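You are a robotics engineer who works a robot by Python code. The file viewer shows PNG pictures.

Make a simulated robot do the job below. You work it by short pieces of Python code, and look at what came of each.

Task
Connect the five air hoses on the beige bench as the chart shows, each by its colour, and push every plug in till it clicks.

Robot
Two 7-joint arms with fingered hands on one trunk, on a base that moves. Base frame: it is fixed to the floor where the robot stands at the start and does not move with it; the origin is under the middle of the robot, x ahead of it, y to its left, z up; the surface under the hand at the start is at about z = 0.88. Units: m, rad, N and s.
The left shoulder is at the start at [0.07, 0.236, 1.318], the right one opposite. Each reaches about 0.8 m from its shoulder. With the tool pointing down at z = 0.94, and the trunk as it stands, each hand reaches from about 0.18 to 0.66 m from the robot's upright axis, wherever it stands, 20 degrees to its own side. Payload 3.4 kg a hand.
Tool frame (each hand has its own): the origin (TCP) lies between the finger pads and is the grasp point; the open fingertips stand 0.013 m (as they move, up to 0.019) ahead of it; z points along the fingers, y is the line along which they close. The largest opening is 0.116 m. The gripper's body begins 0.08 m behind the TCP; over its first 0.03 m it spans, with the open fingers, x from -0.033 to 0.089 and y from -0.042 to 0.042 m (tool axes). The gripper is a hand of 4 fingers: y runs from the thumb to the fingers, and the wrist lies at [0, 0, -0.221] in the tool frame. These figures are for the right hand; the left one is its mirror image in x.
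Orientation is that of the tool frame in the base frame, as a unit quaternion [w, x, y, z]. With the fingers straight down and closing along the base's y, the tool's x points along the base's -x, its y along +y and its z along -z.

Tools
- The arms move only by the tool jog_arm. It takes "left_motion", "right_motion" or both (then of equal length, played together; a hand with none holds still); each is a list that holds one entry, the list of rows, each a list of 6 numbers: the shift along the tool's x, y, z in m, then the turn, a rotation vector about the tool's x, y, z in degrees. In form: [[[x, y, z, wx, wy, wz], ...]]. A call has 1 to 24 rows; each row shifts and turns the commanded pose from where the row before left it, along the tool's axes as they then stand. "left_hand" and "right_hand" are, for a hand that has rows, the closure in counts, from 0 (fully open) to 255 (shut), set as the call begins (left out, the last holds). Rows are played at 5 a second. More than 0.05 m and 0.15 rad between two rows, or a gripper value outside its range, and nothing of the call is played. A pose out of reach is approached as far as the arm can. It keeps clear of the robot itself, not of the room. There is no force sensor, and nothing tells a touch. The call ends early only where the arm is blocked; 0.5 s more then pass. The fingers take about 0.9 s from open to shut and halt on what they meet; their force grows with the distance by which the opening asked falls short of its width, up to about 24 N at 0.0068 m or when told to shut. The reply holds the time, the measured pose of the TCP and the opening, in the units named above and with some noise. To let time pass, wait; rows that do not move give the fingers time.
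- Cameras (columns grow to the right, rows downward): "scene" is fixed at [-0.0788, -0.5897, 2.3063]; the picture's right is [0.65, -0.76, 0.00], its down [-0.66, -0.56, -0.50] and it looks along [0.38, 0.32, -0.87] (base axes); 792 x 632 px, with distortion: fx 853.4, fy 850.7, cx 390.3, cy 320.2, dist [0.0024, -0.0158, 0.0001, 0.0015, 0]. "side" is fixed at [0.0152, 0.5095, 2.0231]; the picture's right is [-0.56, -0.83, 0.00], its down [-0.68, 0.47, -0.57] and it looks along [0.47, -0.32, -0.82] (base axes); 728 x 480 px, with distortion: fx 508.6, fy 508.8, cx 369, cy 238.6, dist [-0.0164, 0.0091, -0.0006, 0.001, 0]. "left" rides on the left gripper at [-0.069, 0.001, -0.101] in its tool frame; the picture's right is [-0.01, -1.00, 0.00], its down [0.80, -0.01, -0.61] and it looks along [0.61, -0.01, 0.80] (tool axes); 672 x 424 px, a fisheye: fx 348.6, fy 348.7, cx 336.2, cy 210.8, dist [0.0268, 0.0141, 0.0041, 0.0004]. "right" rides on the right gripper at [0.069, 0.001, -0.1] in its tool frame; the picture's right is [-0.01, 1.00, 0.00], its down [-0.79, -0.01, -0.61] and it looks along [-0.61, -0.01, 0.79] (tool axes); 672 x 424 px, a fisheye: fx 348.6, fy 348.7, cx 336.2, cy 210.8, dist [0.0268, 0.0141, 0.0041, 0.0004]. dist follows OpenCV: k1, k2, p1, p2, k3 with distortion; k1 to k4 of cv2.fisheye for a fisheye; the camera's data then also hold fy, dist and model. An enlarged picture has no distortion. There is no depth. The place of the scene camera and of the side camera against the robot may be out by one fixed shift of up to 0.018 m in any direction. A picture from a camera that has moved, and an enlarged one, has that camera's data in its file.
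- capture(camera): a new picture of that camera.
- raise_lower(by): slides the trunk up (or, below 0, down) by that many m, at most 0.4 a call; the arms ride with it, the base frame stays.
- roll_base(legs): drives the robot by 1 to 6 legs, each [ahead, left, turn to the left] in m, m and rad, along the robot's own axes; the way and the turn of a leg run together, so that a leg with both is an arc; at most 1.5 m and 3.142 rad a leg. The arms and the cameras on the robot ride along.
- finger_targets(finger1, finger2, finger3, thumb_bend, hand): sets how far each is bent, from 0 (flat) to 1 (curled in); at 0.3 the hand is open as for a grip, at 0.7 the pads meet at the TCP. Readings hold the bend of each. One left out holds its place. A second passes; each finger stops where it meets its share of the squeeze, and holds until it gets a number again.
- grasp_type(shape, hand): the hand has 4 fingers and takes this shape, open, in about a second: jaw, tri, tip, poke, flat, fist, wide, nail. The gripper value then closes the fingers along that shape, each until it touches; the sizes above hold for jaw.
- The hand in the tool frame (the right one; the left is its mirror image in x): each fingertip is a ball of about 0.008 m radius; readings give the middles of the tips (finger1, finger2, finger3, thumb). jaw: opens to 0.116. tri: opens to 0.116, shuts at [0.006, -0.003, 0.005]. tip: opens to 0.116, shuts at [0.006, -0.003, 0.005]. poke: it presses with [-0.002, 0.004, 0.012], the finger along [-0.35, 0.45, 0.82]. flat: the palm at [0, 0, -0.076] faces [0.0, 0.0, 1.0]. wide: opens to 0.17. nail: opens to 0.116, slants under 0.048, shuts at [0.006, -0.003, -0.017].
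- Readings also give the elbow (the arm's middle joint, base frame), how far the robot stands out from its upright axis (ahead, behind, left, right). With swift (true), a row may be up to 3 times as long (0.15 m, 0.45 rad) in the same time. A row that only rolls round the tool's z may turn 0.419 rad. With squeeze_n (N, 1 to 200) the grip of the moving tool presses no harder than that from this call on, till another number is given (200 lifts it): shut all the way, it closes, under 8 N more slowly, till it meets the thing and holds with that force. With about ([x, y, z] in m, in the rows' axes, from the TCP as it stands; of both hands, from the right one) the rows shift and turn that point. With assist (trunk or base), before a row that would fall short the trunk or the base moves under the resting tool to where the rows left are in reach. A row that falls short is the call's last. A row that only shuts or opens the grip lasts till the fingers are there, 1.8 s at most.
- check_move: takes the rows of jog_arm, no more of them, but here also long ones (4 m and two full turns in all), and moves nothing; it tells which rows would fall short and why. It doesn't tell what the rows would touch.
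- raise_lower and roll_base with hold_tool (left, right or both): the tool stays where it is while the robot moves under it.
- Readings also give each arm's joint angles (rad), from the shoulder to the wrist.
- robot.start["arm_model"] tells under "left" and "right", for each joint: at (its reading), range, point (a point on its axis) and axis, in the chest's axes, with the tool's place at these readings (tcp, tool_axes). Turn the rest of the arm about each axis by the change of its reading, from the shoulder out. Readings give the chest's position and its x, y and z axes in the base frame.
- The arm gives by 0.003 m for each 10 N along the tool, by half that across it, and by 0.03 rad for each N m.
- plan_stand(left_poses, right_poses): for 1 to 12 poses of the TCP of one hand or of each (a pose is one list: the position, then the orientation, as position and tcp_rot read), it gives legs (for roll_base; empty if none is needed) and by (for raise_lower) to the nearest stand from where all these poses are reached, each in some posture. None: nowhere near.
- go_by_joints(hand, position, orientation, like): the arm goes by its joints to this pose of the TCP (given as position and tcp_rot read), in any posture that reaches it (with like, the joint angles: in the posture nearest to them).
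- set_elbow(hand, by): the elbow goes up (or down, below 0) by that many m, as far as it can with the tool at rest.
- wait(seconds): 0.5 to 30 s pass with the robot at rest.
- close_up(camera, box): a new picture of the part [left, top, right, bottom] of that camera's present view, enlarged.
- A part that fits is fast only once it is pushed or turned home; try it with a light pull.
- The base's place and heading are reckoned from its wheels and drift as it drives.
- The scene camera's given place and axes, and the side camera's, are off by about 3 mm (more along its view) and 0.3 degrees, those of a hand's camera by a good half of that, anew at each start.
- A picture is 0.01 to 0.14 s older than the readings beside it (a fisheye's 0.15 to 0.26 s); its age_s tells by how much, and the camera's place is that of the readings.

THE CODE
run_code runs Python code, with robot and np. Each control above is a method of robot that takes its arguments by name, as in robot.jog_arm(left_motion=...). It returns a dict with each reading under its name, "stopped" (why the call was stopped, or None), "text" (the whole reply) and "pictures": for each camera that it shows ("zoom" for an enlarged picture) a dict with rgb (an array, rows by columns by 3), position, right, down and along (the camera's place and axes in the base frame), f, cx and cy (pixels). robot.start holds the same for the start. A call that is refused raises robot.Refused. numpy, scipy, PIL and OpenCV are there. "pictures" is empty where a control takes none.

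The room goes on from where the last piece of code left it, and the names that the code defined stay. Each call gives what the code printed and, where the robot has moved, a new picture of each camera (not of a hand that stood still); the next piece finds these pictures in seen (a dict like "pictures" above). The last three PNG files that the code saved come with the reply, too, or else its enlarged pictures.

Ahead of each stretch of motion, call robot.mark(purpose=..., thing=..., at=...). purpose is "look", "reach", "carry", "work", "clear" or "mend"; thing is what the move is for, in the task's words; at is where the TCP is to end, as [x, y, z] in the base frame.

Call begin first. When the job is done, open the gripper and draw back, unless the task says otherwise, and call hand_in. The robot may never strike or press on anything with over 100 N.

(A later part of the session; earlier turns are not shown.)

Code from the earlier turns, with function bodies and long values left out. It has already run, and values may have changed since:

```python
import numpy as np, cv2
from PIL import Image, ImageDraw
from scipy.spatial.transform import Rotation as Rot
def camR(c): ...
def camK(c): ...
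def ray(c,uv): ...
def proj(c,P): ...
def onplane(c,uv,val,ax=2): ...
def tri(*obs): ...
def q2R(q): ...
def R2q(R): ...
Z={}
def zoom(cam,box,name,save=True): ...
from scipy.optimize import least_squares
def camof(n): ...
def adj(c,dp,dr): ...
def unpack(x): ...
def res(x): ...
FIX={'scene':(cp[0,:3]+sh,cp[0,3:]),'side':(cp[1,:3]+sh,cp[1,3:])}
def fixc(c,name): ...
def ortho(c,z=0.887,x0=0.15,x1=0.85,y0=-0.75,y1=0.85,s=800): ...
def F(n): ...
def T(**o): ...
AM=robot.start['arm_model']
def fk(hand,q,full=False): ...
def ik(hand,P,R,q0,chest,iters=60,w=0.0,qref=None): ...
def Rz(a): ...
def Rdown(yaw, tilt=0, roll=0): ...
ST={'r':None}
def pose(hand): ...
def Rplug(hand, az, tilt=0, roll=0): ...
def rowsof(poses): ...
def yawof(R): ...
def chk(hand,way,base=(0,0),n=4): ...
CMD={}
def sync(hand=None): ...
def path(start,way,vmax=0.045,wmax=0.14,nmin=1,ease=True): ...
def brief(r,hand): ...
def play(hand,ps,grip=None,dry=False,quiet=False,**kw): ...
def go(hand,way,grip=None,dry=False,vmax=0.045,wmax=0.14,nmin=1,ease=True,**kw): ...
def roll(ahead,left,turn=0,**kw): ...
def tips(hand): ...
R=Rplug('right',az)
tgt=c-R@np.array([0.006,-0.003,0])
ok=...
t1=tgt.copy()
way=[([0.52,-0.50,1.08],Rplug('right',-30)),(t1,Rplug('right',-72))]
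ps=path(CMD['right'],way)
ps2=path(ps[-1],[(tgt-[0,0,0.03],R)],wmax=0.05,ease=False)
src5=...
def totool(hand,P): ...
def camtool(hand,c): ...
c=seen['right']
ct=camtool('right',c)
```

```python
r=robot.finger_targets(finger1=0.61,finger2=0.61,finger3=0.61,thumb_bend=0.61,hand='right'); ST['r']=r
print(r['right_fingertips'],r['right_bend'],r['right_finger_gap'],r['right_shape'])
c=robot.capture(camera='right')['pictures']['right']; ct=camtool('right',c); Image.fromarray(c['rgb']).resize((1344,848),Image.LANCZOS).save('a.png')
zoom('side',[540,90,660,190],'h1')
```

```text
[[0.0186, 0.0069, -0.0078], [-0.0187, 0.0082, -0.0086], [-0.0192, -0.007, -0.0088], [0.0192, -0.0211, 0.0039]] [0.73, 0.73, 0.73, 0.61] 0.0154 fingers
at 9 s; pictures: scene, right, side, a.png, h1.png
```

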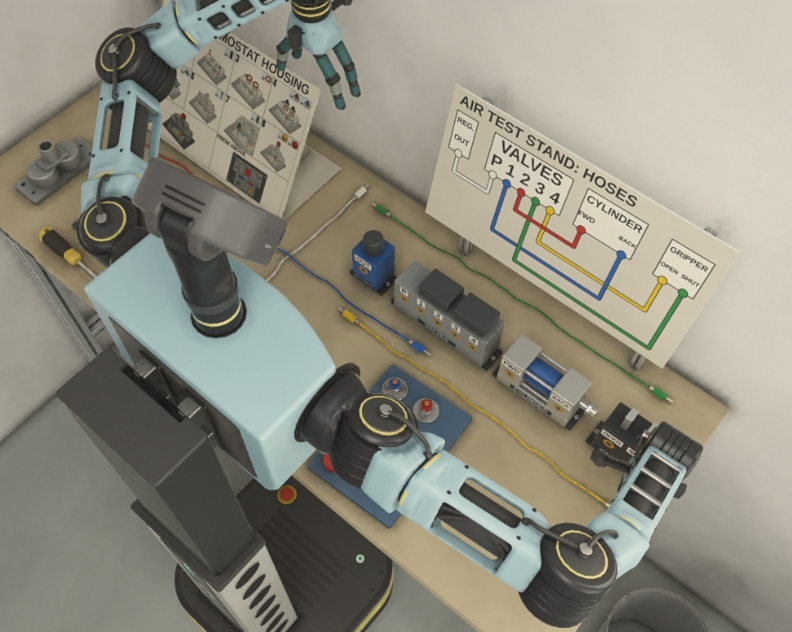

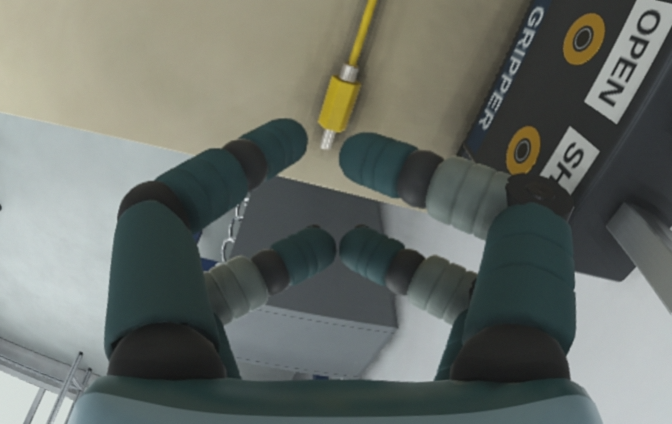

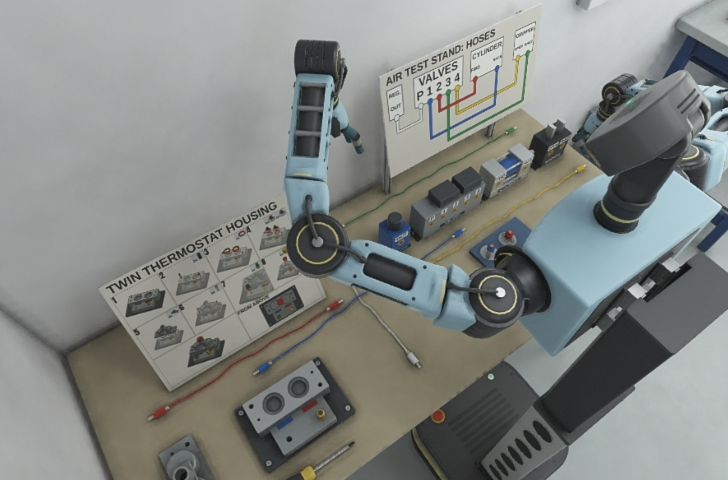

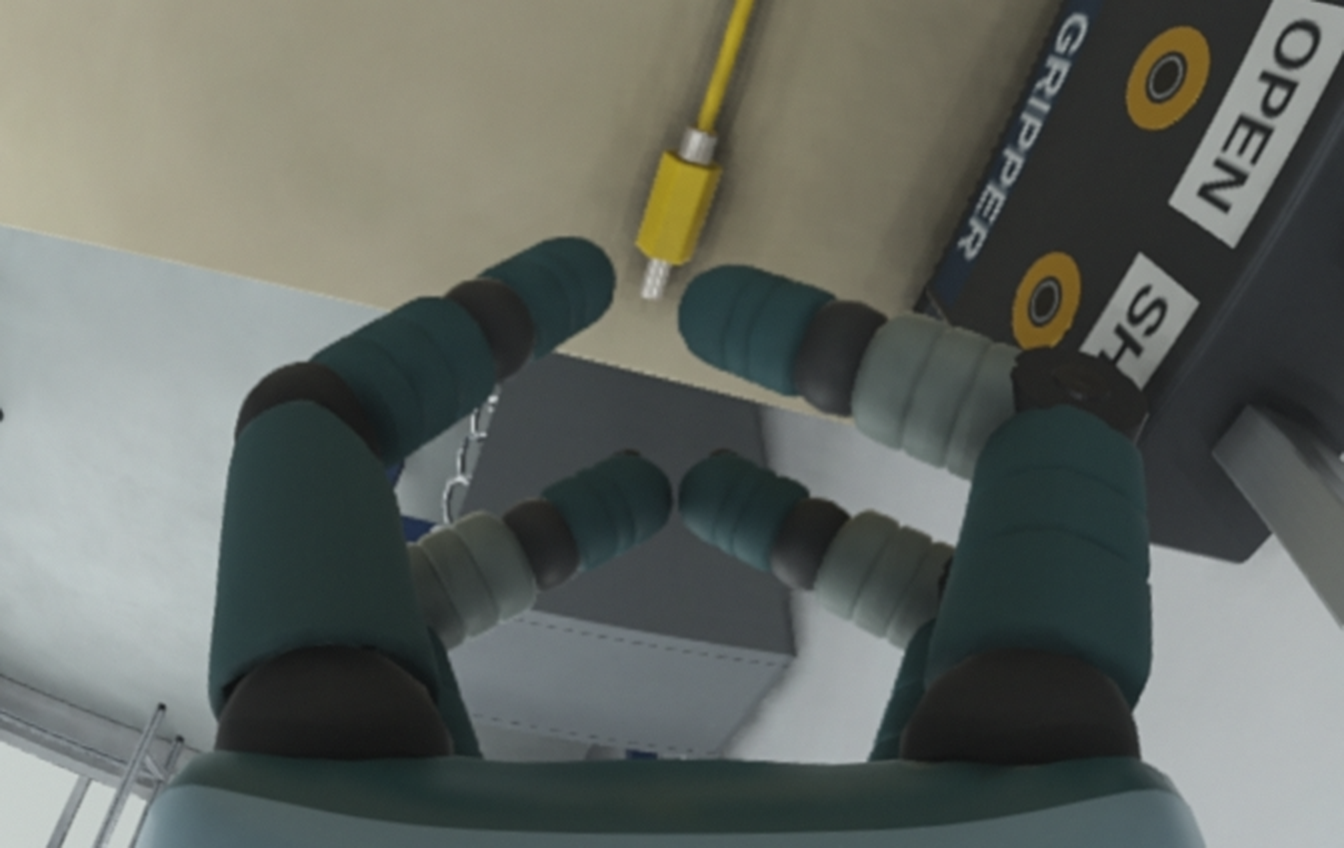

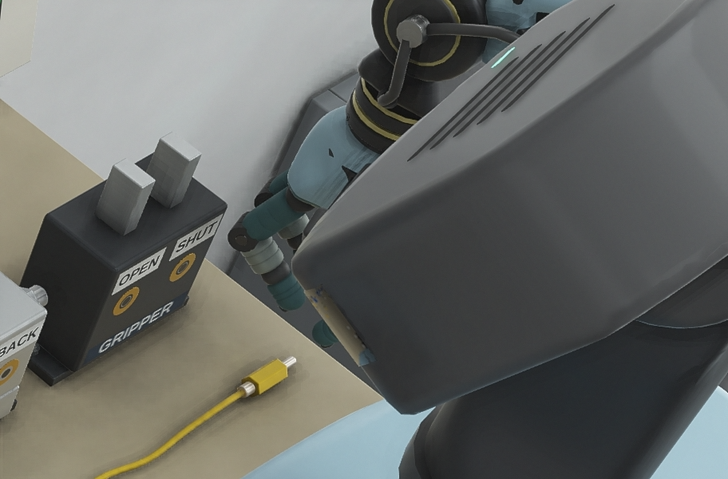

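```python
r=robot.finger_targets(finger1=0.60,finger2=0.60,finger3=0.60,hand='right'); ST['r']=r
print(r['text'])
c=robot.capture(camera='right')['pictures']['right']; ct=camtool('right',c); Image.fromarray(c['rgb']).resize((1344,848),Image.LANCZOS).save('a.png')
```

```text
clock: 10.0
left_position: [0.633, 0.1807, 1.284]
left_tcp_rot: [-0.001, -0.001, 1.0, 0.0]
left_finger_gap: 0.1161
left_shape: jaw
left_bend: [0.3, 0.3, 0.3, 0.3]
left_fingertips: [[-0.0191, 0.0665, 0.0057], [0.0193, 0.0651, 0.0039], [0.0184, -0.0666, 0.0053], [-0.0191, -0.0664, 0.0045]]
left_joint angles: [1.82, 0.805, -1.328, 1.44, -1.44, 2.009, -0.883]
left_elbow: [0.3978, 0.3305, 1.373]
right_position: [0.501, -0.6041, 0.9548]
right_tcp_rot: [0.0, 0.589, 0.808, 0.001]
right_finger_gap: 0.0274
right_shape: fingers
right_bend: [0.61, 0.6, 0.6, 0.61]
right_fingertips: [[0.0191, 0.022, 0.003], [-0.0196, 0.0218, 0.0042], [-0.0195, -0.022, 0.0046], [0.0192, -0.0211, 0.0039]]
right_joint angles: [1.171, 1.581, -1.607, 1.627, -1.592, 1.133, 2.882]
right_elbow: [0.2243, -0.5922, 1.3079]
trunk travel left (down, up): [-0.825, 0.115]
robot x, y, heading: [0.1318, -0.0798, -0.0]
stands out: [0.6, 0.263, 0.483, 0.581]
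chest position: [0.132, -0.0819, 1.3166]
chest axes: [[1.0, 0.0011, -0.0023], [-0.0011, 1.0, 0.0008], [0.0023, -0.0008, 1.0]]
at 10 s; pictures: scene, right, side, a.png
```

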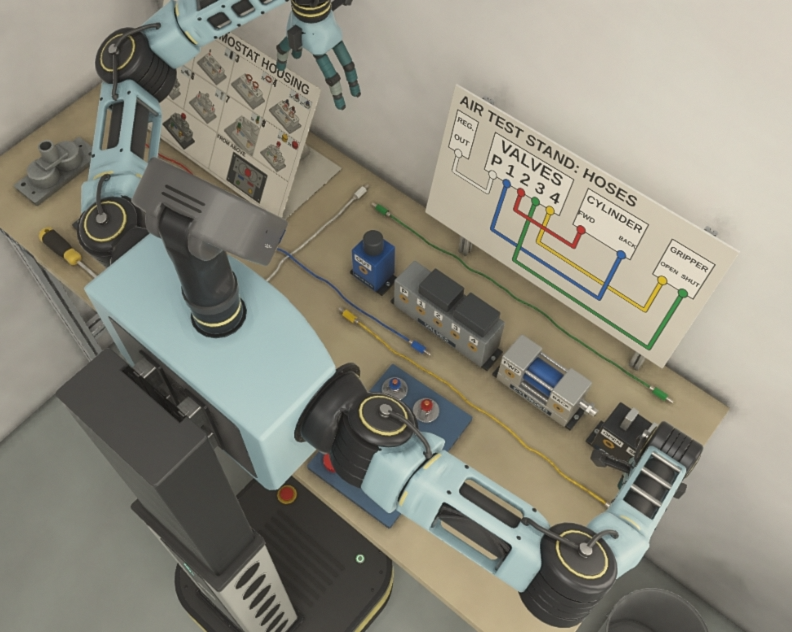

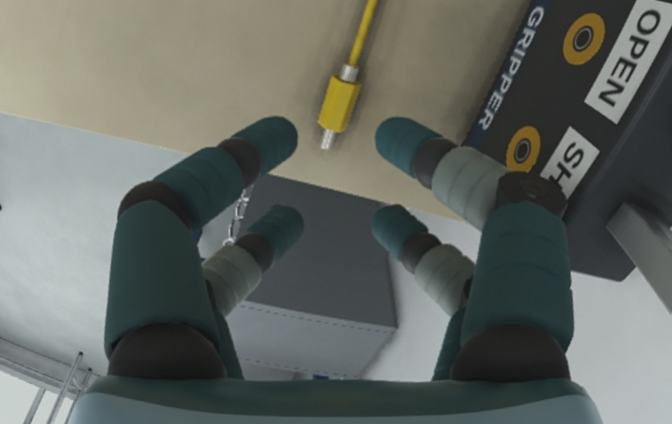

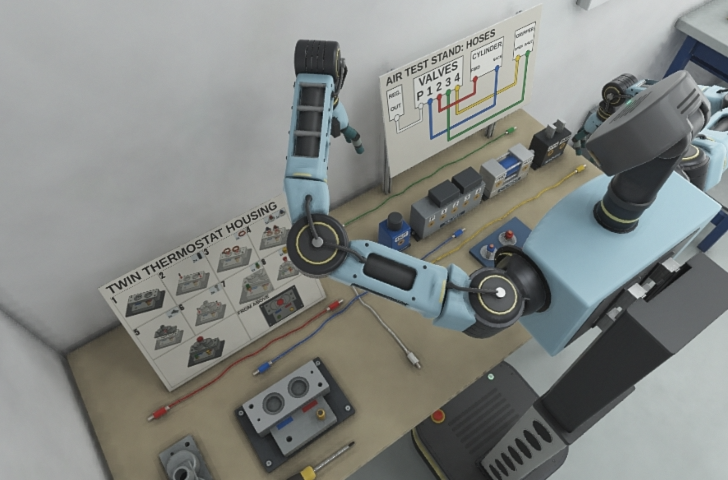

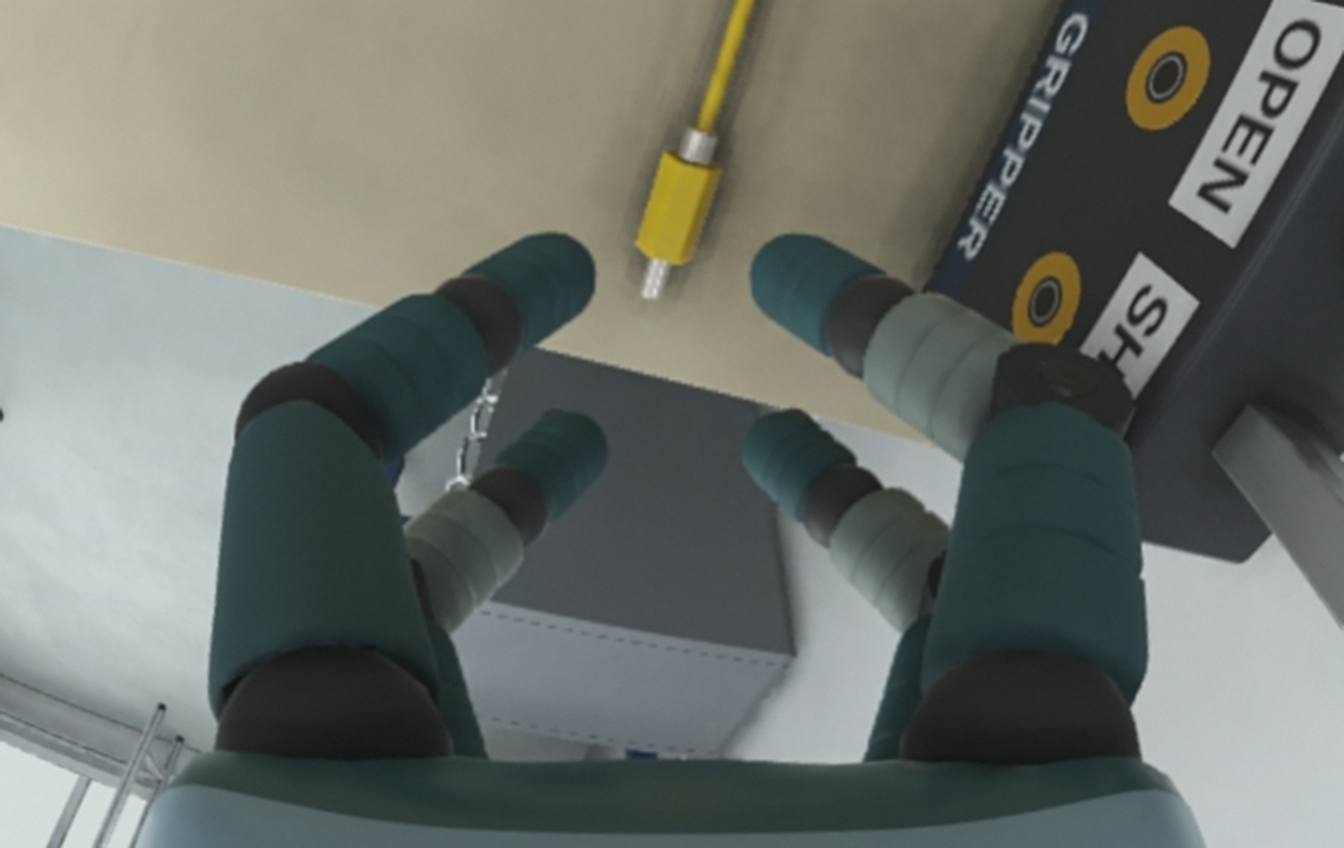

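```python
for nm,uv in {'f1 tip':(795,277),'f1 pip':(1065,390),'f1 pip outer':(1137,400),'th outer':(233,420)}.items():
    print(nm,onplane(ct,np.array(uv)/2-0.25,0.019,0))
c=Z['r8']
pts={'rl':(300,237),'rtl':(331,260),'rtr':(401,281),'rr':(431,275),'fl':(240,456),'ftl':(271,486),'ftr':(331,503),'fr':(360,488)}
def model(x,a=0.008):
    # x: centre(3), yaw, pitch, roll, Lb
    R=Rot.from_euler('ZYX',x[3:6]).as_matrix(); out={}
    for k,ang in {'l':180,'tl':120,'tr':60,'r':0}.items():
        for e,s in {'r':-1,'f':1}.items():
            out[e+k]=x[:3]+R@np.array([s*x[6]/2,a*np.cos(np.radians(ang)),a*np.sin(np.radians(ang))])
    return out
f=lambda x:np.concatenate([proj(c,model(x)[k])-v for k,v in pts.items()])
s=least_squares(f,[0.5,-0.6,0.886,-1.55,0,0,0.026],x_scale=0.001); print(s.x,np.degrees(s.x[3:6]),np.abs(s.fun).max())
for nm,uv in {'tip':(271,572),'collar end':(389,187)}.items(): print(nm,onplane(c,uv,s.x[2]),np.linalg.norm(onplane(c,uv,s.x[2])-s.x[:3]))
print('OPEN',tri((Z['r9'],(327,238)),(Z['r2'],(274,390)),(F('sc2'),(451,372))),onplane(Z['r9'],(327,238),0.5696,0))
print('SHUT',tri((Z['r9'],(121,523)),(Z['r2'],(202,392)),(F('sc2'),(527,426))),onplane(Z['r9'],(121,523),0.570,0))
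cz=zoom('right',[220,90,460,270],'r11'); ctz=camtool('right',cz)
im=Image.fromarray(cz['rgb']); d=ImageDraw.Draw(im)
for tp in ST['r']['right_fingertips']:
    u,v=proj(ctz,tp); rad=0.008*cz['f']/np.linalg.norm(np.array(tp)-ctz['position']); d.ellipse([u-rad,v-rad,u+rad,v+rad],outline='red')
im.save('r11.png')
```

```text
f1 tip [0.019  0.02   0.0001]
f1 pip [ 0.019   0.0525 -0.0312]
f1 pip outer [ 0.019   0.0633 -0.0334]
th outer [ 0.019  -0.0563 -0.0367]
[ 0.5023 -0.6007  0.8748 -1.5485 -0.0244  0.0067  0.0277] [-88.7203  -1.3956   0.383 ] 1.9326760176095945
tip [ 0.5029 -0.6293  0.8748] 0.028589804684255333
collar end [ 0.5022 -0.5788  0.8748] 0.021870794585333742
OPEN (array([ 0.5685, -0.5234,  0.9394]), [0.0013, 0.001, 0.0013]) [ 0.5696 -0.5223  0.9394]
SHUT (array([ 0.5696, -0.5738,  0.9388]), [0.0016, 0.0008, 0.0013]) [ 0.57   -0.5723  0.9396]
at 10 s; pictures: r11.png
```

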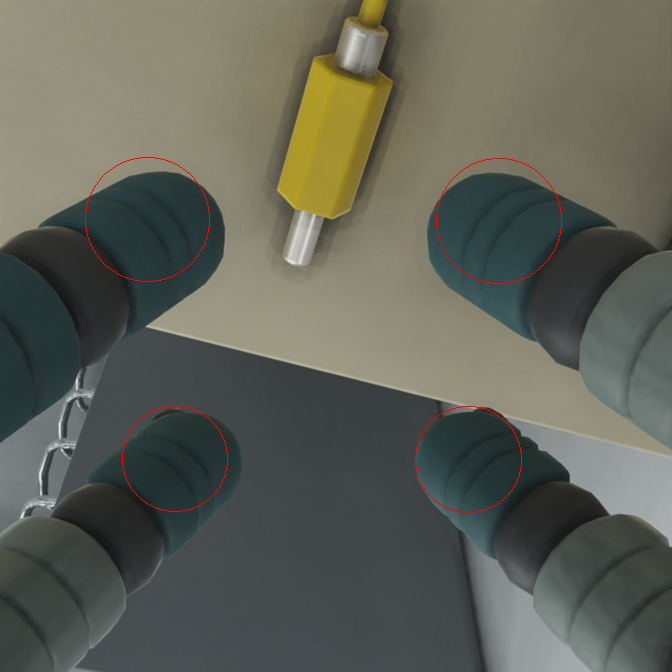

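```python
src6=r'''
HA=0.0075; LB=0.026; LT=0.014; BENCH=0.8795
def pinch(hand): return np.array([-0.019 if hand=='right' else 0.019,0,0.0045])
def dirv(az): return np.array([np.cos(np.radians(az)),np.sin(np.radians(az)),0])
def grasp_pose(hand,c,az,tilt=10,back=0.002,z=0.888,roll=0):
    R=Rplug(hand,az,tilt,roll); g=np.array(c,float)-back*dirv(az); g[2]=z
    return g-R@pinch(hand),R
HEX={'l':180,'tl':120,'tr':60,'r':0,'bl':240,'br':300}
def plugpts(x):
    # x: body centre, yaw, pitch, roll.  'l','r' as in the hand picture (tip down the picture)
    R=Rot.from_euler('ZYX',x[3:6]).as_matrix(); out={}
    for k,ang in HEX.items():
        for e,s in {'r':-1,'f':1}.items():
            out[e+k]=x[:3]+R@np.array([s*LB/2,HA*np.cos(np.radians(ang)),HA*np.sin(np.radians(ang))])
    out['tip']=x[:3]+R@[LB/2+LT,0,0]; out['col']=x[:3]+R@[-LB/2-0.008,0,0]; out['c']=x[:3]
    return out
def fitplug(views,x0):
    f=lambda x:np.concatenate([proj(c,plugpts(x)[k])-v for c,pts in views for k,v in pts.items()])
    s=least_squares(f,x0,x_scale=0.001); print('plug',s.x[:3],'ypr',np.degrees(s.x[3:6]),'res',np.abs(s.fun).max().round(1)); return s.x
def drawplug(c,x,d,col='red'):
    P=plugpts(x); R=Rot.from_euler('ZYX',x[3:6]).as_matrix(); o=['r','tr','tl','l','bl','br']
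    L=lambda a,b:d.line([tuple(proj(c,a)),tuple(proj(c,b))],fill=col)
    for i,k in enumerate(o):
        L(P['r'+k],P['f'+k]); L(P['r'+k],P['r'+o[i-1]]); L(P['f'+k],P['f'+o[i-1]])
    t=np.linspace(0,2*np.pi,30)
    for s,rr in [(LB/2+LT-0.001,0.0033),(-LB/2-0.008,0.0045)]:
        d.line([tuple(u) for u in proj(c,x[:3]+np.c_[np.full(30,s),rr*np.cos(t),rr*np.sin(t)]@R.T)],fill=col)
def zoomat(hand_or_cam,P,half,name,save=True):
    c=robot.capture(camera=hand_or_cam)['pictures'][hand_or_cam]
    if hand_or_cam in FIX: c=fixc(c,hand_or_cam)
    u,v=proj(c,P); H,Wd=c['rgb'].shape[:2]
    u=np.clip(u,half,Wd-half); v=np.clip(v,half,H-half)
    return zoom(hand_or_cam,[u-half,v-half,u+half,v+half],name,save)
'''
open('/workdir/h6.py','w').write(src6); exec(src6)
xp=fitplug([(Z['r8'],pts)],np.array([0.5,-0.6,0.886,-1.55,0,0]))
p,R=grasp_pose('right',xp[:3],-88.7)
way=[(p+[0,0,0.014],R)]
for wm in [0.07,0.04,0.025]:
    t=go('right',way,dry=True,wmax=wm,ease=False)
    if 'every' in t: break
```

```text
plug [ 0.501 -0.597  0.886] ypr [-88.7165  -1.3565   0.389 ] res 1.9
5 rows: every row is in reach
at 10 s; pictures: scene, side
```

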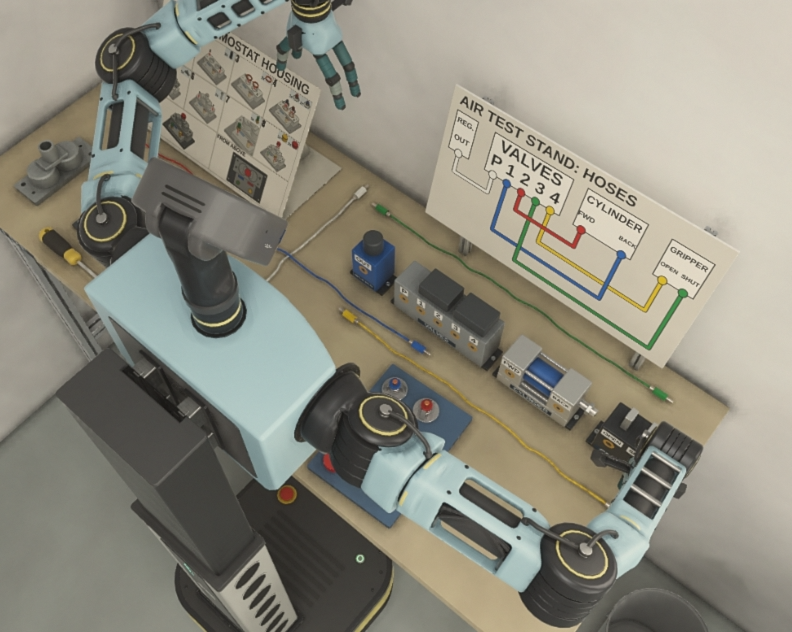

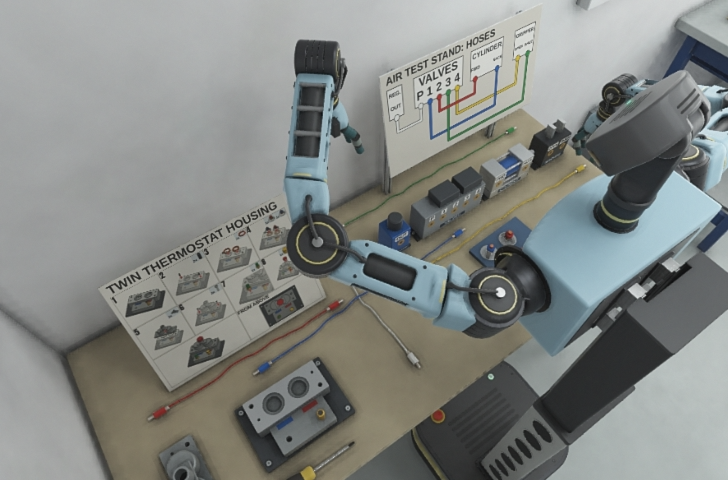

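```python
robot.mark(purpose='reach',thing='yellow hose, right plug',at=p.tolist())
r=go('right',[(p+[-0.001,0,0.014],R)],wmax=0.07,ease=False)
c=zoomat('right',xp[:3],65,'g1'); im=Image.fromarray(c['rgb']); drawplug(c,xp,ImageDraw.Draw(im)); im.save('g1.png')
print(tips('right'))
```

```text
right t 13.5 stopped None p [ 0.5004 -0.5869  0.9018] err mm [  0.9 -11.4  -1.3] rot err [12.4   1.13  8.16] gap 0.0286
   q [0.859, 1.487, -1.417, 1.555, -1.578, 1.018, 3.032] elbow [0.2398, -0.588, 1.2851] chest [0.132, -0.0818, 1.3153]
[[ 0.5189 -0.5643  0.8996]
 [ 0.5251 -0.6024  0.8968]
 [ 0.4819 -0.6096  0.8964]
 [ 0.4764 -0.5713  0.8987]]
at 13 s; pictures: scene, right, side, g1.png
```

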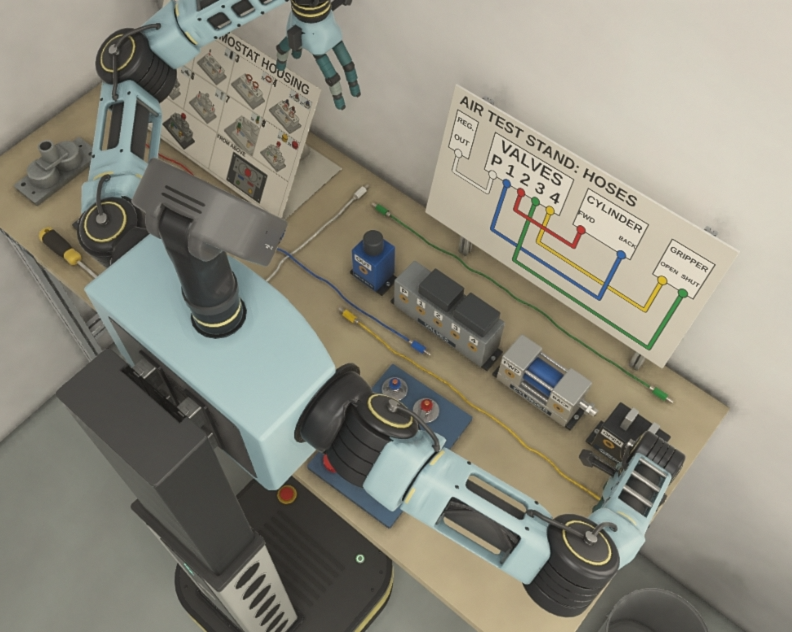

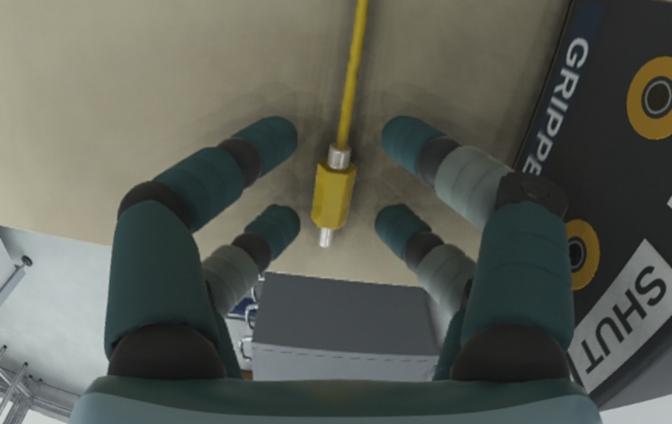

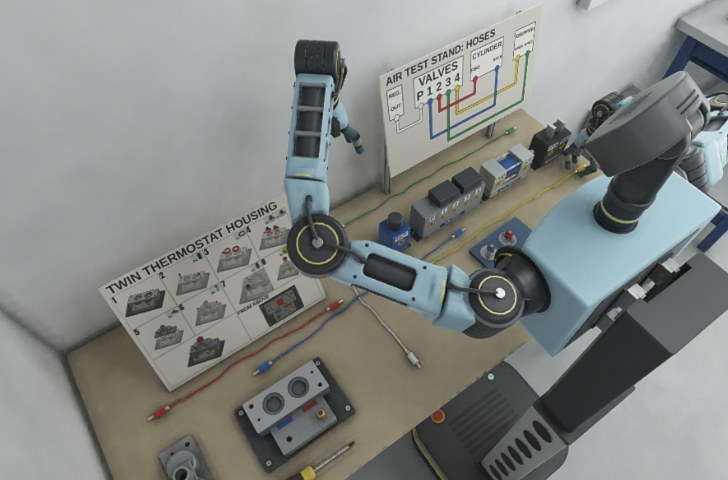

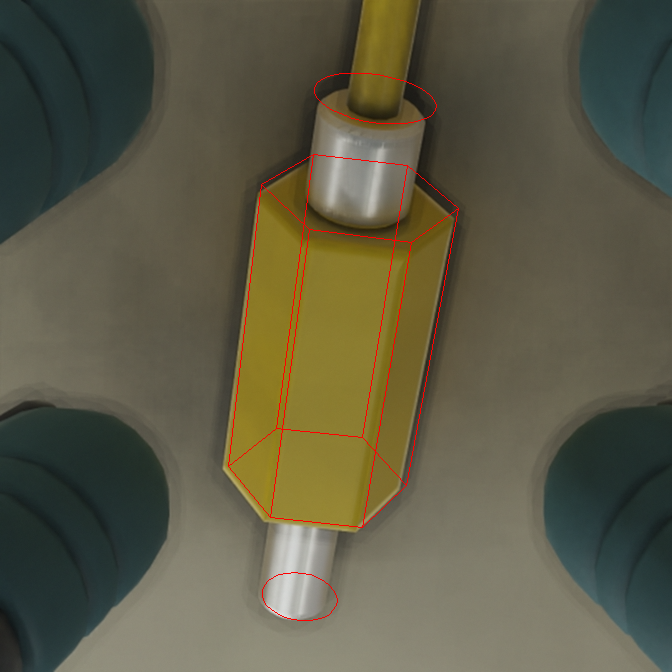

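```python
print(r['text']); print(pose('right')[1], yawof(pose('right')[1]))
src7=r'''
def swivel(hand,P,R,q0=None,n=14,step=0.08):
    """postures along the arm's self motion"""
    r=ST['r']; ch=np.array(r['chest position']); A=np.array(r['chest axes']).T
    Pl=A.T@(np.array(P)-ch); Rl=A.T@R
    q,e,el=ik(hand,Pl,Rl,r[hand+'_joint angles'] if q0 is None else q0,np.zeros(3),200); out=[(q,e,A@el+ch)]
    for sg in [1,-1]:
        qq=q.copy(); prev=None
        for i in range(n):
            p,rr,pts,axs=fk(hand,qq,True); J=np.vstack([np.cross(axs,p-pts).T,axs.T]); nv=np.linalg.svd(J)[2][-1]
            nv=nv*sg*np.sign(nv[2]) if prev is None else nv*np.sign(nv@prev); prev=nv
            lo,hi=np.array(AM[hand]['range']).T
            qq,e,el=ik(hand,Pl,Rl,np.clip(qq+step*nv*2,lo,hi),np.zeros(3)); out.append((qq,e,A@el+ch))
    return sorted(out,key=lambda t:t[2][2])
'''
exec(src7)
p0,R0=grasp_pose('right',xp[:3],-88.7,tilt=0)
for q,e,el in swivel('right',p0,R0,n=10): print(q.round(2),round(e,4),el)
```

```text
clock: 13.5
left_position: [0.6331, 0.1807, 1.2839]
left_tcp_rot: [-0.001, -0.001, 1.0, 0.0]
left_finger_gap: 0.1161
left_shape: jaw
left_bend: [0.3, 0.3, 0.3, 0.3]
left_fingertips: [[-0.0191, 0.0665, 0.0057], [0.0193, 0.0651, 0.0039], [0.0184, -0.0666, 0.0053], [-0.0191, -0.0664, 0.0045]]
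left_joint angles: [1.82, 0.803, -1.326, 1.438, -1.442, 2.011, -0.885]
left_elbow: [0.3978, 0.3305, 1.373]
right_position: [0.5004, -0.5869, 0.9018]
right_tcp_rot: [-0.016, 0.646, 0.763, 0.014]
right_finger_gap: 0.0286
right_shape: fingers
right_bend: [0.6, 0.6, 0.6, 0.61]
right_fingertips: [[0.0191, 0.022, 0.003], [-0.0196, 0.0218, 0.0042], [-0.0195, -0.022, 0.0046], [0.0192, -0.0211, 0.0039]]
right_joint angles: [0.859, 1.487, -1.417, 1.555, -1.578, 1.018, 3.032]
right_elbow: [0.2398, -0.588, 1.2851]
right joints allow a turn about the tool's z of: [0.0, -5.934]
trunk travel left (down, up): [-0.822, 0.118]
robot x, y, heading: [0.1318, -0.0798, -0.0]
stands out: [0.6, 0.263, 0.483, 0.575]
chest position: [0.132, -0.0818, 1.3153]
chest axes: [[1.0, 0.0011, -0.0024], [-0.0011, 1.0, 0.0008], [0.0024, -0.0008, 1.0]]
[[-0.1648  0.9863 -0.0063]
 [ 0.9854  0.1649  0.042 ]
 [ 0.0425  0.0007 -0.9991]] -80.50552666253273
[ 1.8   1.32 -2.57  1.42 -1.25  0.83  3.  ] 0.0319 [ 0.2846 -0.5792  1.31  ]
[ 1.8   1.32 -2.57  1.42 -1.25  0.83  3.  ] 0.0319 [ 0.2846 -0.5792  1.31  ]
[ 1.8   1.32 -2.57  1.42 -1.25  0.83  3.  ] 0.0319 [ 0.2846 -0.5792  1.31  ]
[ 1.8   1.32 -2.57  1.42 -1.25  0.83  3.  ] 0.0319 [ 0.2846 -0.5792  1.31  ]
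[ 1.8   1.32 -2.57  1.42 -1.25  0.83  3.  ] 0.0319 [ 0.2846 -0.5792  1.31  ]
[ 1.8   1.32 -2.57  1.42 -1.25  0.83  3.  ] 0.0319 [ 0.2846 -0.5792  1.31  ]
[ 1.8   1.32 -2.57  1.42 -1.25  0.83  3.  ] 0.0319 [ 0.2846 -0.5792  1.31  ]
[ 1.8   1.32 -2.57  1.42 -1.25  0.83  3.  ] 0.0319 [ 0.2846 -0.5792  1.31  ]
[ 1.8   1.32 -2.57  1.42 -1.25  0.83  3.  ] 0.0319 [ 0.2846 -0.5792  1.31  ]
[ 1.8   1.32 -2.57  1.42 -1.25  0.83  3.  ] 0.0319 [ 0.2846 -0.5792  1.31  ]
[ 1.8   1.32 -2.57  1.42 -1.25  0.83  3.  ] 0.0319 [ 0.2846 -0.5792  1.31  ]
[ 1.8   1.32 -2.57  1.42 -1.25  0.83  3.  ] 0.0319 [ 0.2846 -0.5792  1.31  ]
[ 1.8   1.32 -2.57  1.42 -1.25  0.83  3.  ] 0.0319 [ 0.2846 -0.5792  1.31  ]
[ 1.8   1.32 -2.57  1.42 -1.25  0.83  3.  ] 0.0319 [ 0.2846 -0.5792  1.31  ]
[ 1.8   1.32 -2.57  1.42 -1.25  0.83  3.  ] 0.0319 [ 0.2846 -0.5792  1.31  ]
[ 1.8   1.32 -2.57  1.42 -1.25  0.83  3.  ] 0.0319 [ 0.2846 -0.5792  1.31  ]
[ 1.8   1.32 -2.57  1.42 -1.25  0.83  3.  ] 0.0319 [ 0.2846 -0.5792  1.31  ]
[ 1.8   1.32 -2.57  1.42 -1.25  0.83  3.  ] 0.0319 [ 0.2846 -0.5792  1.31  ]
[ 1.8   1.32 -2.57  1.42 -1.25  0.83  3.  ] 0.0319 [ 0.2846 -0.5792  1.31  ]
[ 1.8   1.32 -2.57  1.42 -1.25  0.83  3.  ] 0.0319 [ 0.2846 -0.5792  1.31  ]
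[ 1.8   1.32 -2.57  1.42 -1.25  0.83  3.  ] 0.0319 [ 0.2846 -0.5792  1.31  ]
at 13 s; pictures: none, as the robot has not moved
```

```python
for h in AM: AM[h]['range'][6]=[-7,7]
for q,e,el in swivel('right',p0,R0,n=10): print(q.round(2),round(e,4),el)
```

```text
[-0.11  1.27 -0.25  1.59 -1.9   1.23  3.22] 0.0 [ 0.2163 -0.5771  1.2241]
[-0.05  1.32 -0.36  1.59 -1.85  1.18  3.23] 0.0 [ 0.2216 -0.5808  1.2368]
[ 0.03  1.36 -0.48  1.59 -1.81  1.14  3.25] 0.0 [ 0.2261 -0.583   1.2465]
[ 0.12  1.39 -0.6   1.59 -1.78  1.11  3.25] 0.0 [ 0.2299 -0.5844  1.2539]
[ 0.22  1.41 -0.72  1.59 -1.76  1.09  3.26] 0.0 [ 0.233  -0.5853  1.2597]
[ 0.32  1.43 -0.84  1.59 -1.74  1.07  3.26] 0.0 [ 0.2356 -0.5859  1.2643]
[ 0.43  1.44 -0.96  1.59 -1.72  1.05  3.27] 0.0 [ 0.2378 -0.5863  1.2682]
[ 0.53  1.45 -1.08  1.59 -1.71  1.04  3.27] 0.0 [ 0.2398 -0.5865  1.2715]
[ 0.64  1.45 -1.19  1.59 -1.69  1.03  3.27] 0.0 [ 0.2416 -0.5867  1.2744]
[ 0.75  1.46 -1.31  1.59 -1.68  1.01  3.27] 0.0 [ 0.2433 -0.5868  1.2771]
[ 0.85  1.46 -1.43  1.59 -1.67  1.    3.27] 0.0 [ 0.2449 -0.5869  1.2797]
[ 0.96  1.46 -1.55  1.59 -1.66  0.99  3.27] 0.0 [ 0.2465 -0.5869  1.2821]
[ 1.07  1.46 -1.66  1.59 -1.65  0.98  3.28] 0.0 [ 0.2481 -0.5869  1.2845]
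[ 1.18  1.46 -1.78  1.59 -1.64  0.97  3.28] 0.0 [ 0.2498 -0.5868  1.287 ]
[ 1.28  1.46 -1.9   1.59 -1.63  0.96  3.28] 0.0 [ 0.2516 -0.5867  1.2895]
[ 1.39  1.45 -2.02  1.59 -1.61  0.95  3.28] 0.0 [ 0.2535 -0.5866  1.2922]
[ 1.5   1.44 -2.13  1.59 -1.6   0.93  3.28] 0.0 [ 0.2557 -0.5864  1.2952]
[ 1.6   1.43 -2.25  1.59 -1.58  0.92  3.28] 0.0 [ 0.2582 -0.5861  1.2985]
[ 1.7   1.42 -2.37  1.59 -1.56  0.9   3.28] 0.0 [ 0.2612 -0.5856  1.3024]
[ 1.8   1.4  -2.49  1.59 -1.54  0.88  3.28] 0.0 [ 0.2649 -0.5849  1.3071]
[ 1.86  1.39 -2.57  1.59 -1.52  0.86  3.28] 0.0 [ 0.2677 -0.5842  1.3104]
at 13 s; pictures: none, as the robot has not moved
```

```python
for q,e,el in swivel('right',p0,R0,n=26)[:20]: print(q.round(2),round(e,4),el)
```

```text
[ 0.06  0.35  0.52  1.59 -2.86  1.82  2.62] 0.0 [ 0.2395 -0.4263  1.0657]
[ 0.06  0.35  0.52  1.59 -2.86  1.82  2.62] 0.0 [ 0.2395 -0.4263  1.0657]
[ 0.06  0.35  0.52  1.59 -2.86  1.82  2.62] 0.0 [ 0.2395 -0.4263  1.0657]
[ 0.06  0.35  0.52  1.59 -2.86  1.82  2.62] 0.0 [ 0.2395 -0.4263  1.0657]
[ 0.06  0.35  0.52  1.59 -2.86  1.82  2.62] 0.0 [ 0.2395 -0.4263  1.0657]
[ 0.05  0.38  0.5   1.59 -2.83  1.81  2.65] 0.0 [ 0.2358 -0.4323  1.0677]
[ 0.01  0.45  0.44  1.59 -2.73  1.79  2.72] 0.0 [ 0.2263 -0.4489  1.0748]
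[-0.03  0.53  0.39  1.59 -2.63  1.75  2.79] 0.0 [ 0.2181 -0.4656  1.0838]
[-0.07  0.61  0.33  1.59 -2.54  1.71  2.86] 0.0 [ 0.2112 -0.4821  1.0947]
[-0.1   0.69  0.27  1.59 -2.45  1.66  2.92] 0.0 [ 0.2059 -0.4983  1.1074]
[-0.13  0.78  0.22  1.59 -2.36  1.61  2.98] 0.0 [ 0.2022 -0.5138  1.1219]
[-0.15  0.86  0.16  1.59 -2.27  1.55  3.03] 0.0 [ 0.2004 -0.5284  1.1378]
[-0.17  0.95  0.09  1.59 -2.19  1.49  3.08] 0.0 [ 0.2004 -0.5418  1.155 ]
[-0.18  1.04  0.02  1.59 -2.11  1.42  3.13] 0.0 [ 0.2023 -0.5536  1.173 ]
[-0.17  1.12 -0.06  1.59 -2.03  1.36  3.16] 0.0 [ 0.2059 -0.5636  1.1912]
[-0.15  1.2  -0.15  1.59 -1.96  1.29  3.19] 0.0 [ 0.2108 -0.5714  1.2086]
[-0.11  1.27 -0.25  1.59 -1.9   1.23  3.22] 0.0 [ 0.2163 -0.5771  1.2241]
[-0.05  1.32 -0.36  1.59 -1.85  1.18  3.23] 0.0 [ 0.2216 -0.5808  1.2368]
[ 0.03  1.36 -0.48  1.59 -1.81  1.14  3.25] 0.0 [ 0.2261 -0.583   1.2465]
[ 0.12  1.39 -0.6   1.59 -1.78  1.11  3.25] 0.0 [ 0.2299 -0.5844  1.2539]
at 13 s; pictures: none, as the robot has not moved
```

```python
r=robot.set_elbow(hand='right',by=-0.2); ST['r']=r; brief(r,'right'); sync('right'); print(yawof(pose('right')[1]))
p0,R0=grasp_pose('right',xp[:3],-88.7,tilt=0,back=0.003)
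print(p0); go('right',[(p0+[0,0,0.008],R0)],wmax=0.07,ease=False,dry=True)
```

```text
right t 13.9 stopped None p [ 0.5005 -0.5867  0.9021] err mm [  1.  -11.2  -1. ] rot err [12.4   1.13  8.16] gap 0.0286
   q [0.86, 1.485, -1.415, 1.553, -1.578, 1.019, 3.03] elbow [0.2398, -0.588, 1.2851] chest [0.1319, -0.0817, 1.3153]
-80.50552666253273
[ 0.5005 -0.575   0.8925]
3 rows: right hand would fall short: row 1, 2, 3 (row 1: joint 7 at its end (1 is at the shoulder); short by 0.004 m and 0.052 rad; another posture of the arm reaches the last pose; with assist the robot looks for a place from which the rows are in reach)
at 14 s; pictures: scene, side
```

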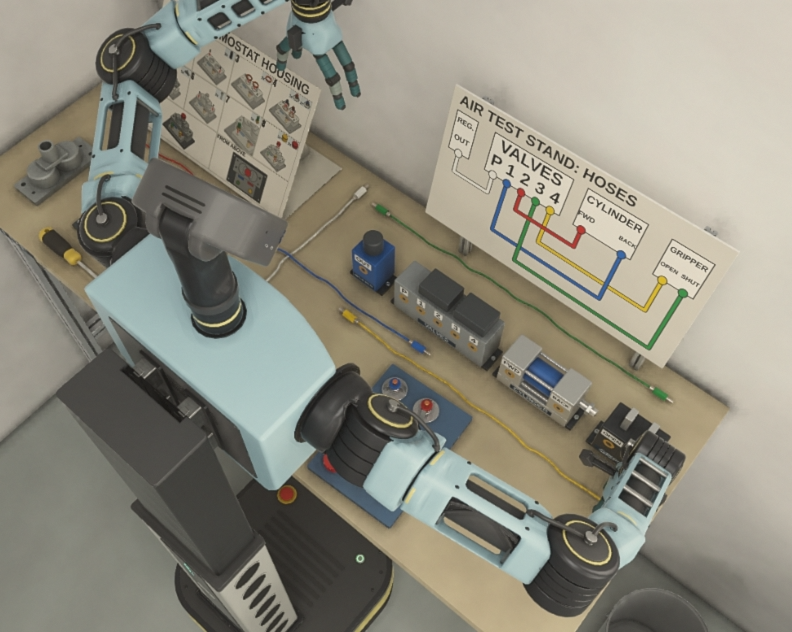

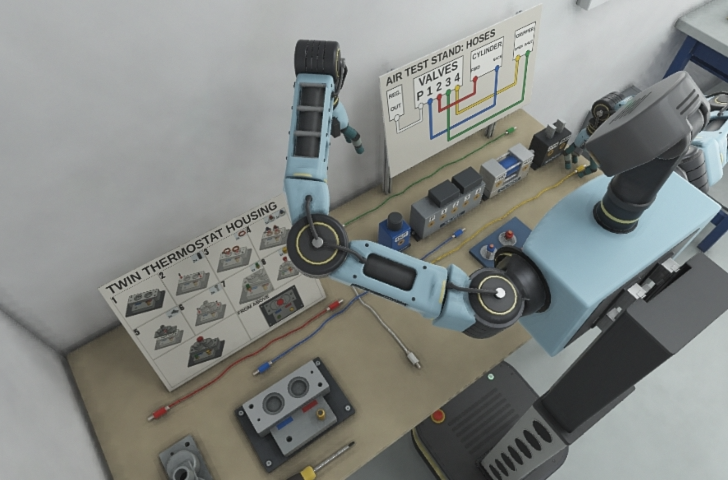

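```python
print(r['stopped'], [k for k in r.keys()]); print(r['text'][:600]); print(r['text'][-500:])
```

```text
None ['stopped', 'text', 'clock', 'left_position', 'left_tcp_rot', 'left_finger_gap', 'left_shape', 'left_bend', 'left_fingertips', 'left_joint angles', 'left_elbow', 'right_position', 'right_tcp_rot', 'right_finger_gap', 'right_shape', 'right_bend', 'right_fingertips', 'right_joint angles', 'right_elbow', 'right hand out of reach, approached as far as the arm can', 'trunk travel left (down, up)', 'robot x, y, heading', 'stands out', 'chest position', 'chest axes', 'pictures']
clock: 13.9
left_position: [0.6329, 0.1807, 1.284]
left_tcp_rot: [-0.001, -0.001, 1.0, 0.0]
left_finger_gap: 0.1161
left_shape: jaw
left_bend: [0.3, 0.3, 0.3, 0.3]
left_fingertips: [[-0.0191, 0.0665, 0.0057], [0.0193, 0.0651, 0.0039], [0.0184, -0.0666, 0.0053], [-0.0191, -0.0664, 0.0045]]
left_joint angles: [1.822, 0.803, -1.326, 1.438, -1.442, 2.011, -0.883]
left_elbow: [0.3978, 0.3305, 1.373]
right_position: [0.5005, -0.5867, 0.9021]
right_tcp_rot: [-0.016, 0.646, 0.763, 0.014]
right_finger_gap: 0.0286
right_shape: fingers
right_bend: [0.6, 0.6, 0.6, 0.61]
right_fingertips: [[0.0191, 0.022, 
0.0218, 0.0042], [-0.0195, -0.022, 0.0046], [0.0192, -0.0211, 0.0039]]
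right_joint angles: [0.86, 1.485, -1.415, 1.553, -1.578, 1.019, 3.03]
right_elbow: [0.2398, -0.588, 1.2851]
right hand out of reach, approached as far as the arm can: row 1
trunk travel left (down, up): [-0.822, 0.118]
robot x, y, heading: [0.1318, -0.0798, -0.0]
stands out: [0.6, 0.263, 0.483, 0.575]
chest position: [0.1319, -0.0817, 1.3153]
chest axes: [[1.0, 0.0011, -0.0024], [-0.0011, 1.0, 0.0007], [0.0024, -0.0007, 1.0]]
at 14 s; pictures: none, as the robot has not moved
```

```python
print(robot.check_move(right_motion=[[[0,0,0,0,0,0]]])['text']); print(tips('right'))
print(robot.check_move(right_motion=[[[0,0,-0.02,0,0,-8],[0,0,-0.02,0,0,-8]]])['text'])
```

```text
every row is in reach
right fingertips at the last pose, as now bent (base frame): [[0.519, -0.564, 0.898], [0.525, -0.602, 0.897], [0.482, -0.609, 0.897], [0.477, -0.571, 0.898]]
[[ 0.519  -0.5641  0.8999]
 [ 0.5252 -0.6022  0.8971]
 [ 0.482  -0.6094  0.8967]
 [ 0.4765 -0.5711  0.899 ]]
every row is in reach
right fingertips at the last pose, as now bent (base frame): [[0.512, -0.562, 0.939], [0.529, -0.596, 0.937], [0.489, -0.615, 0.937], [0.474, -0.58, 0.938]]
at 14 s; pictures: scene, side
```

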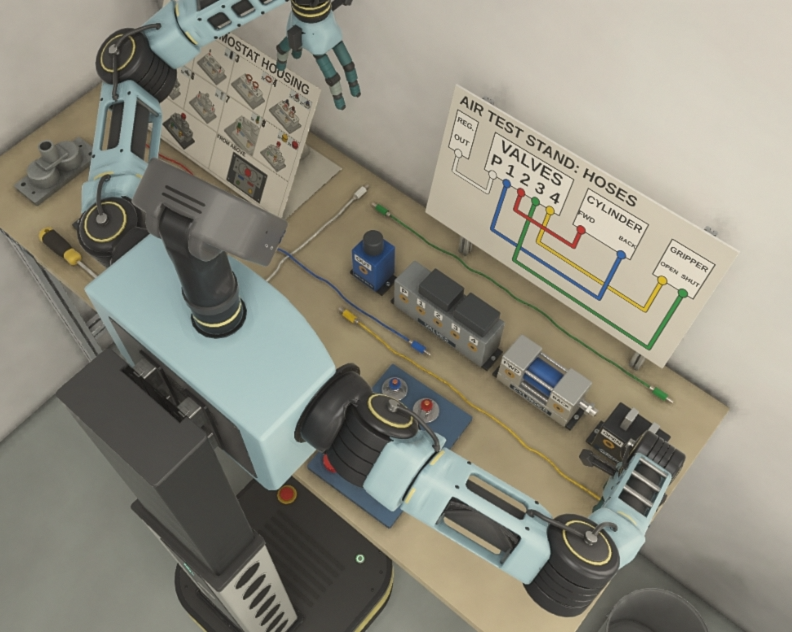

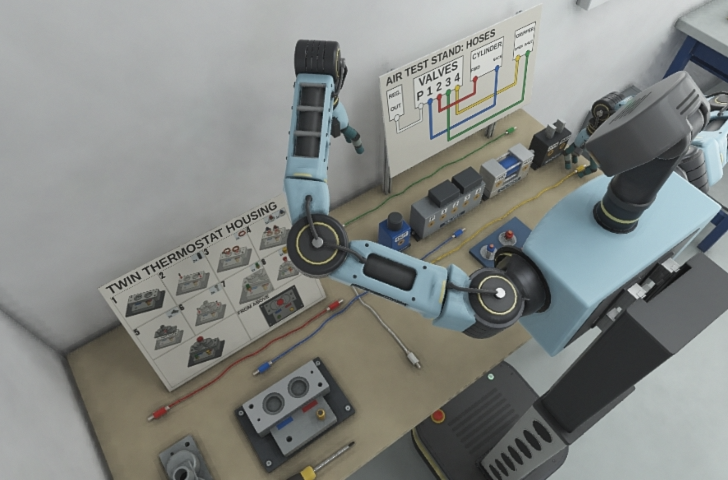

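```python
robot.mark(purpose='mend',thing='yellow hose, right plug',at=p0.tolist())
r=go('right',[(p0+[-0.003,-0.004,0.018],Rplug('right',-73))],ease=False)
r=robot.set_elbow(hand='right',by=-0.2); ST['r']=r; brief(r,'right'); print([k for k in r if 'reach' in k])
go('right',[(p0+[0,0,0.008],R0)],wmax=0.1,ease=False,dry=True)
```

```text
right t 14.8 stopped None p [ 0.4972 -0.5795  0.9104] err mm [-0.3 -0.5 -0.1] rot err [-0.09  0.07  0.25] gap 0.0286
   q [0.864, 1.517, -1.41, 1.642, -1.656, 1.03, 2.991] elbow [0.2341, -0.5888, 1.2897] chest [0.1319, -0.0816, 1.3153]
right t 17.4 stopped None p [ 0.4967 -0.5788  0.9098] err mm [-0.8  0.2 -0.7] rot err [ 0.23  0.12 -0.01] gap 0.0286
   q [-0.106, 0.667, 0.347, 1.641, -2.468, 1.737, 2.618] elbow [0.2031, -0.4929, 1.106] chest [0.1318, -0.0814, 1.3156]
[]
3 rows: every row is in reach
at 17 s; pictures: scene, right, side
```

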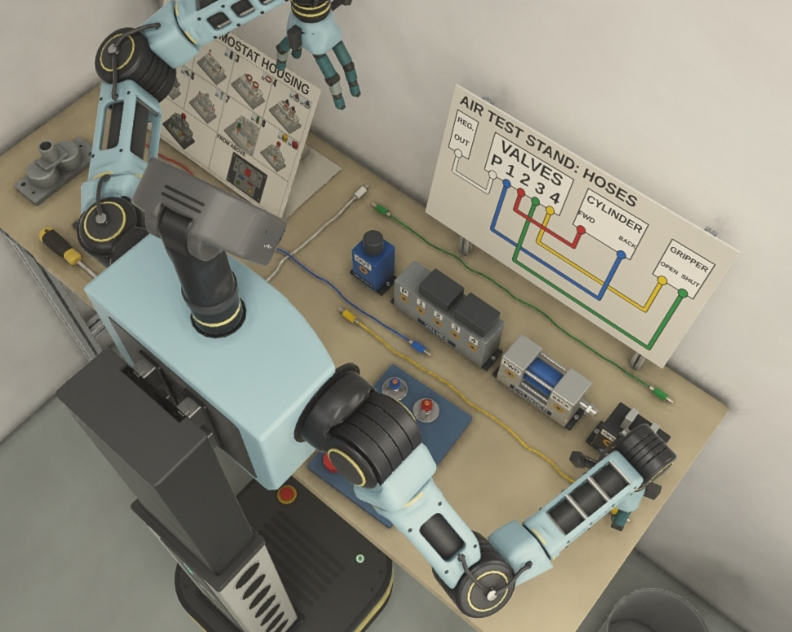

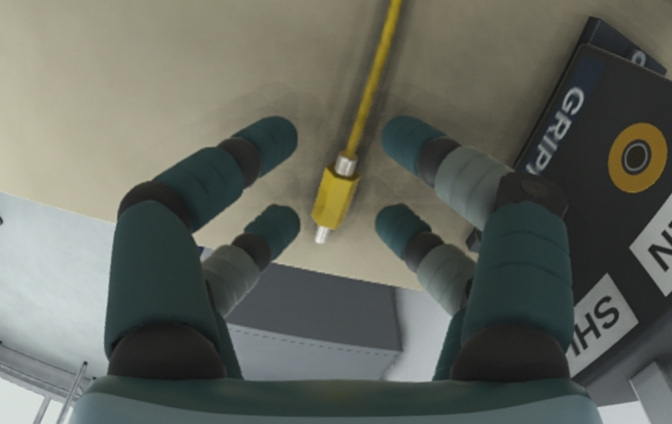

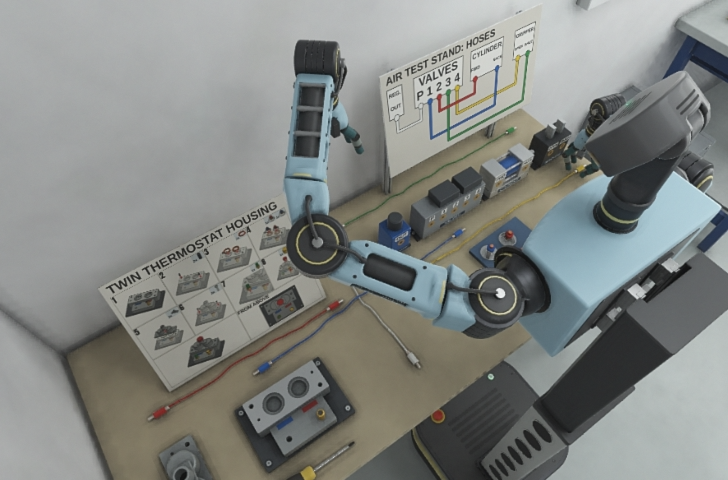

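```python
pg1={'rl':(259,191),'rr':(457,218),'fl':(223,467),'ftl':(265,521),'ftr':(357,531),'fr':(401,488)}
fitplug([(Z['g1'],pg1)],xp)
xp=fitplug([(Z['r8'],pts),(Z['g1'],pg1)],xp)
p0,R0=grasp_pose('right',xp[:3],np.degrees(xp[3]),tilt=0,back=0.003,z=0.8885)
robot.mark(purpose='reach',thing='yellow hose, right plug',at=p0.tolist())
r=go('right',[(p0+[0,0,0.008],R0),(p0,R0)],wmax=0.1,vmax=0.008,ease=False)
c=zoomat('right',xp[:3],75,'g2'); im=Image.fromarray(c['rgb']); drawplug(c,xp,ImageDraw.Draw(im)); im.save('g2.png')
print(tips('right'))
```

```text
plug [ 0.5007 -0.5971  0.8866] ypr [-89.4055   0.8769   0.0587] res 0.6
plug [ 0.5007 -0.5964  0.8876] ypr [-89.0769   0.8111   0.2289] res 4.0
right t 18.6 stopped None p [ 0.5005 -0.5741  0.8936] err mm [0.2 0.3 0.6] rot err [-0.    0.16  0.21] gap 0.0281
   q [-0.072, 0.595, 0.347, 1.606, -2.552, 1.724, 2.857] elbow [0.2114, -0.4769, 1.0953] chest [0.1318, -0.0813, 1.3156]
[[ 0.5221 -0.5546  0.8905]
 [ 0.5234 -0.5934  0.8896]
 [ 0.4783 -0.5935  0.8899]
 [ 0.479  -0.5553  0.8898]]
at 19 s; pictures: scene, right, side, g2.png
```

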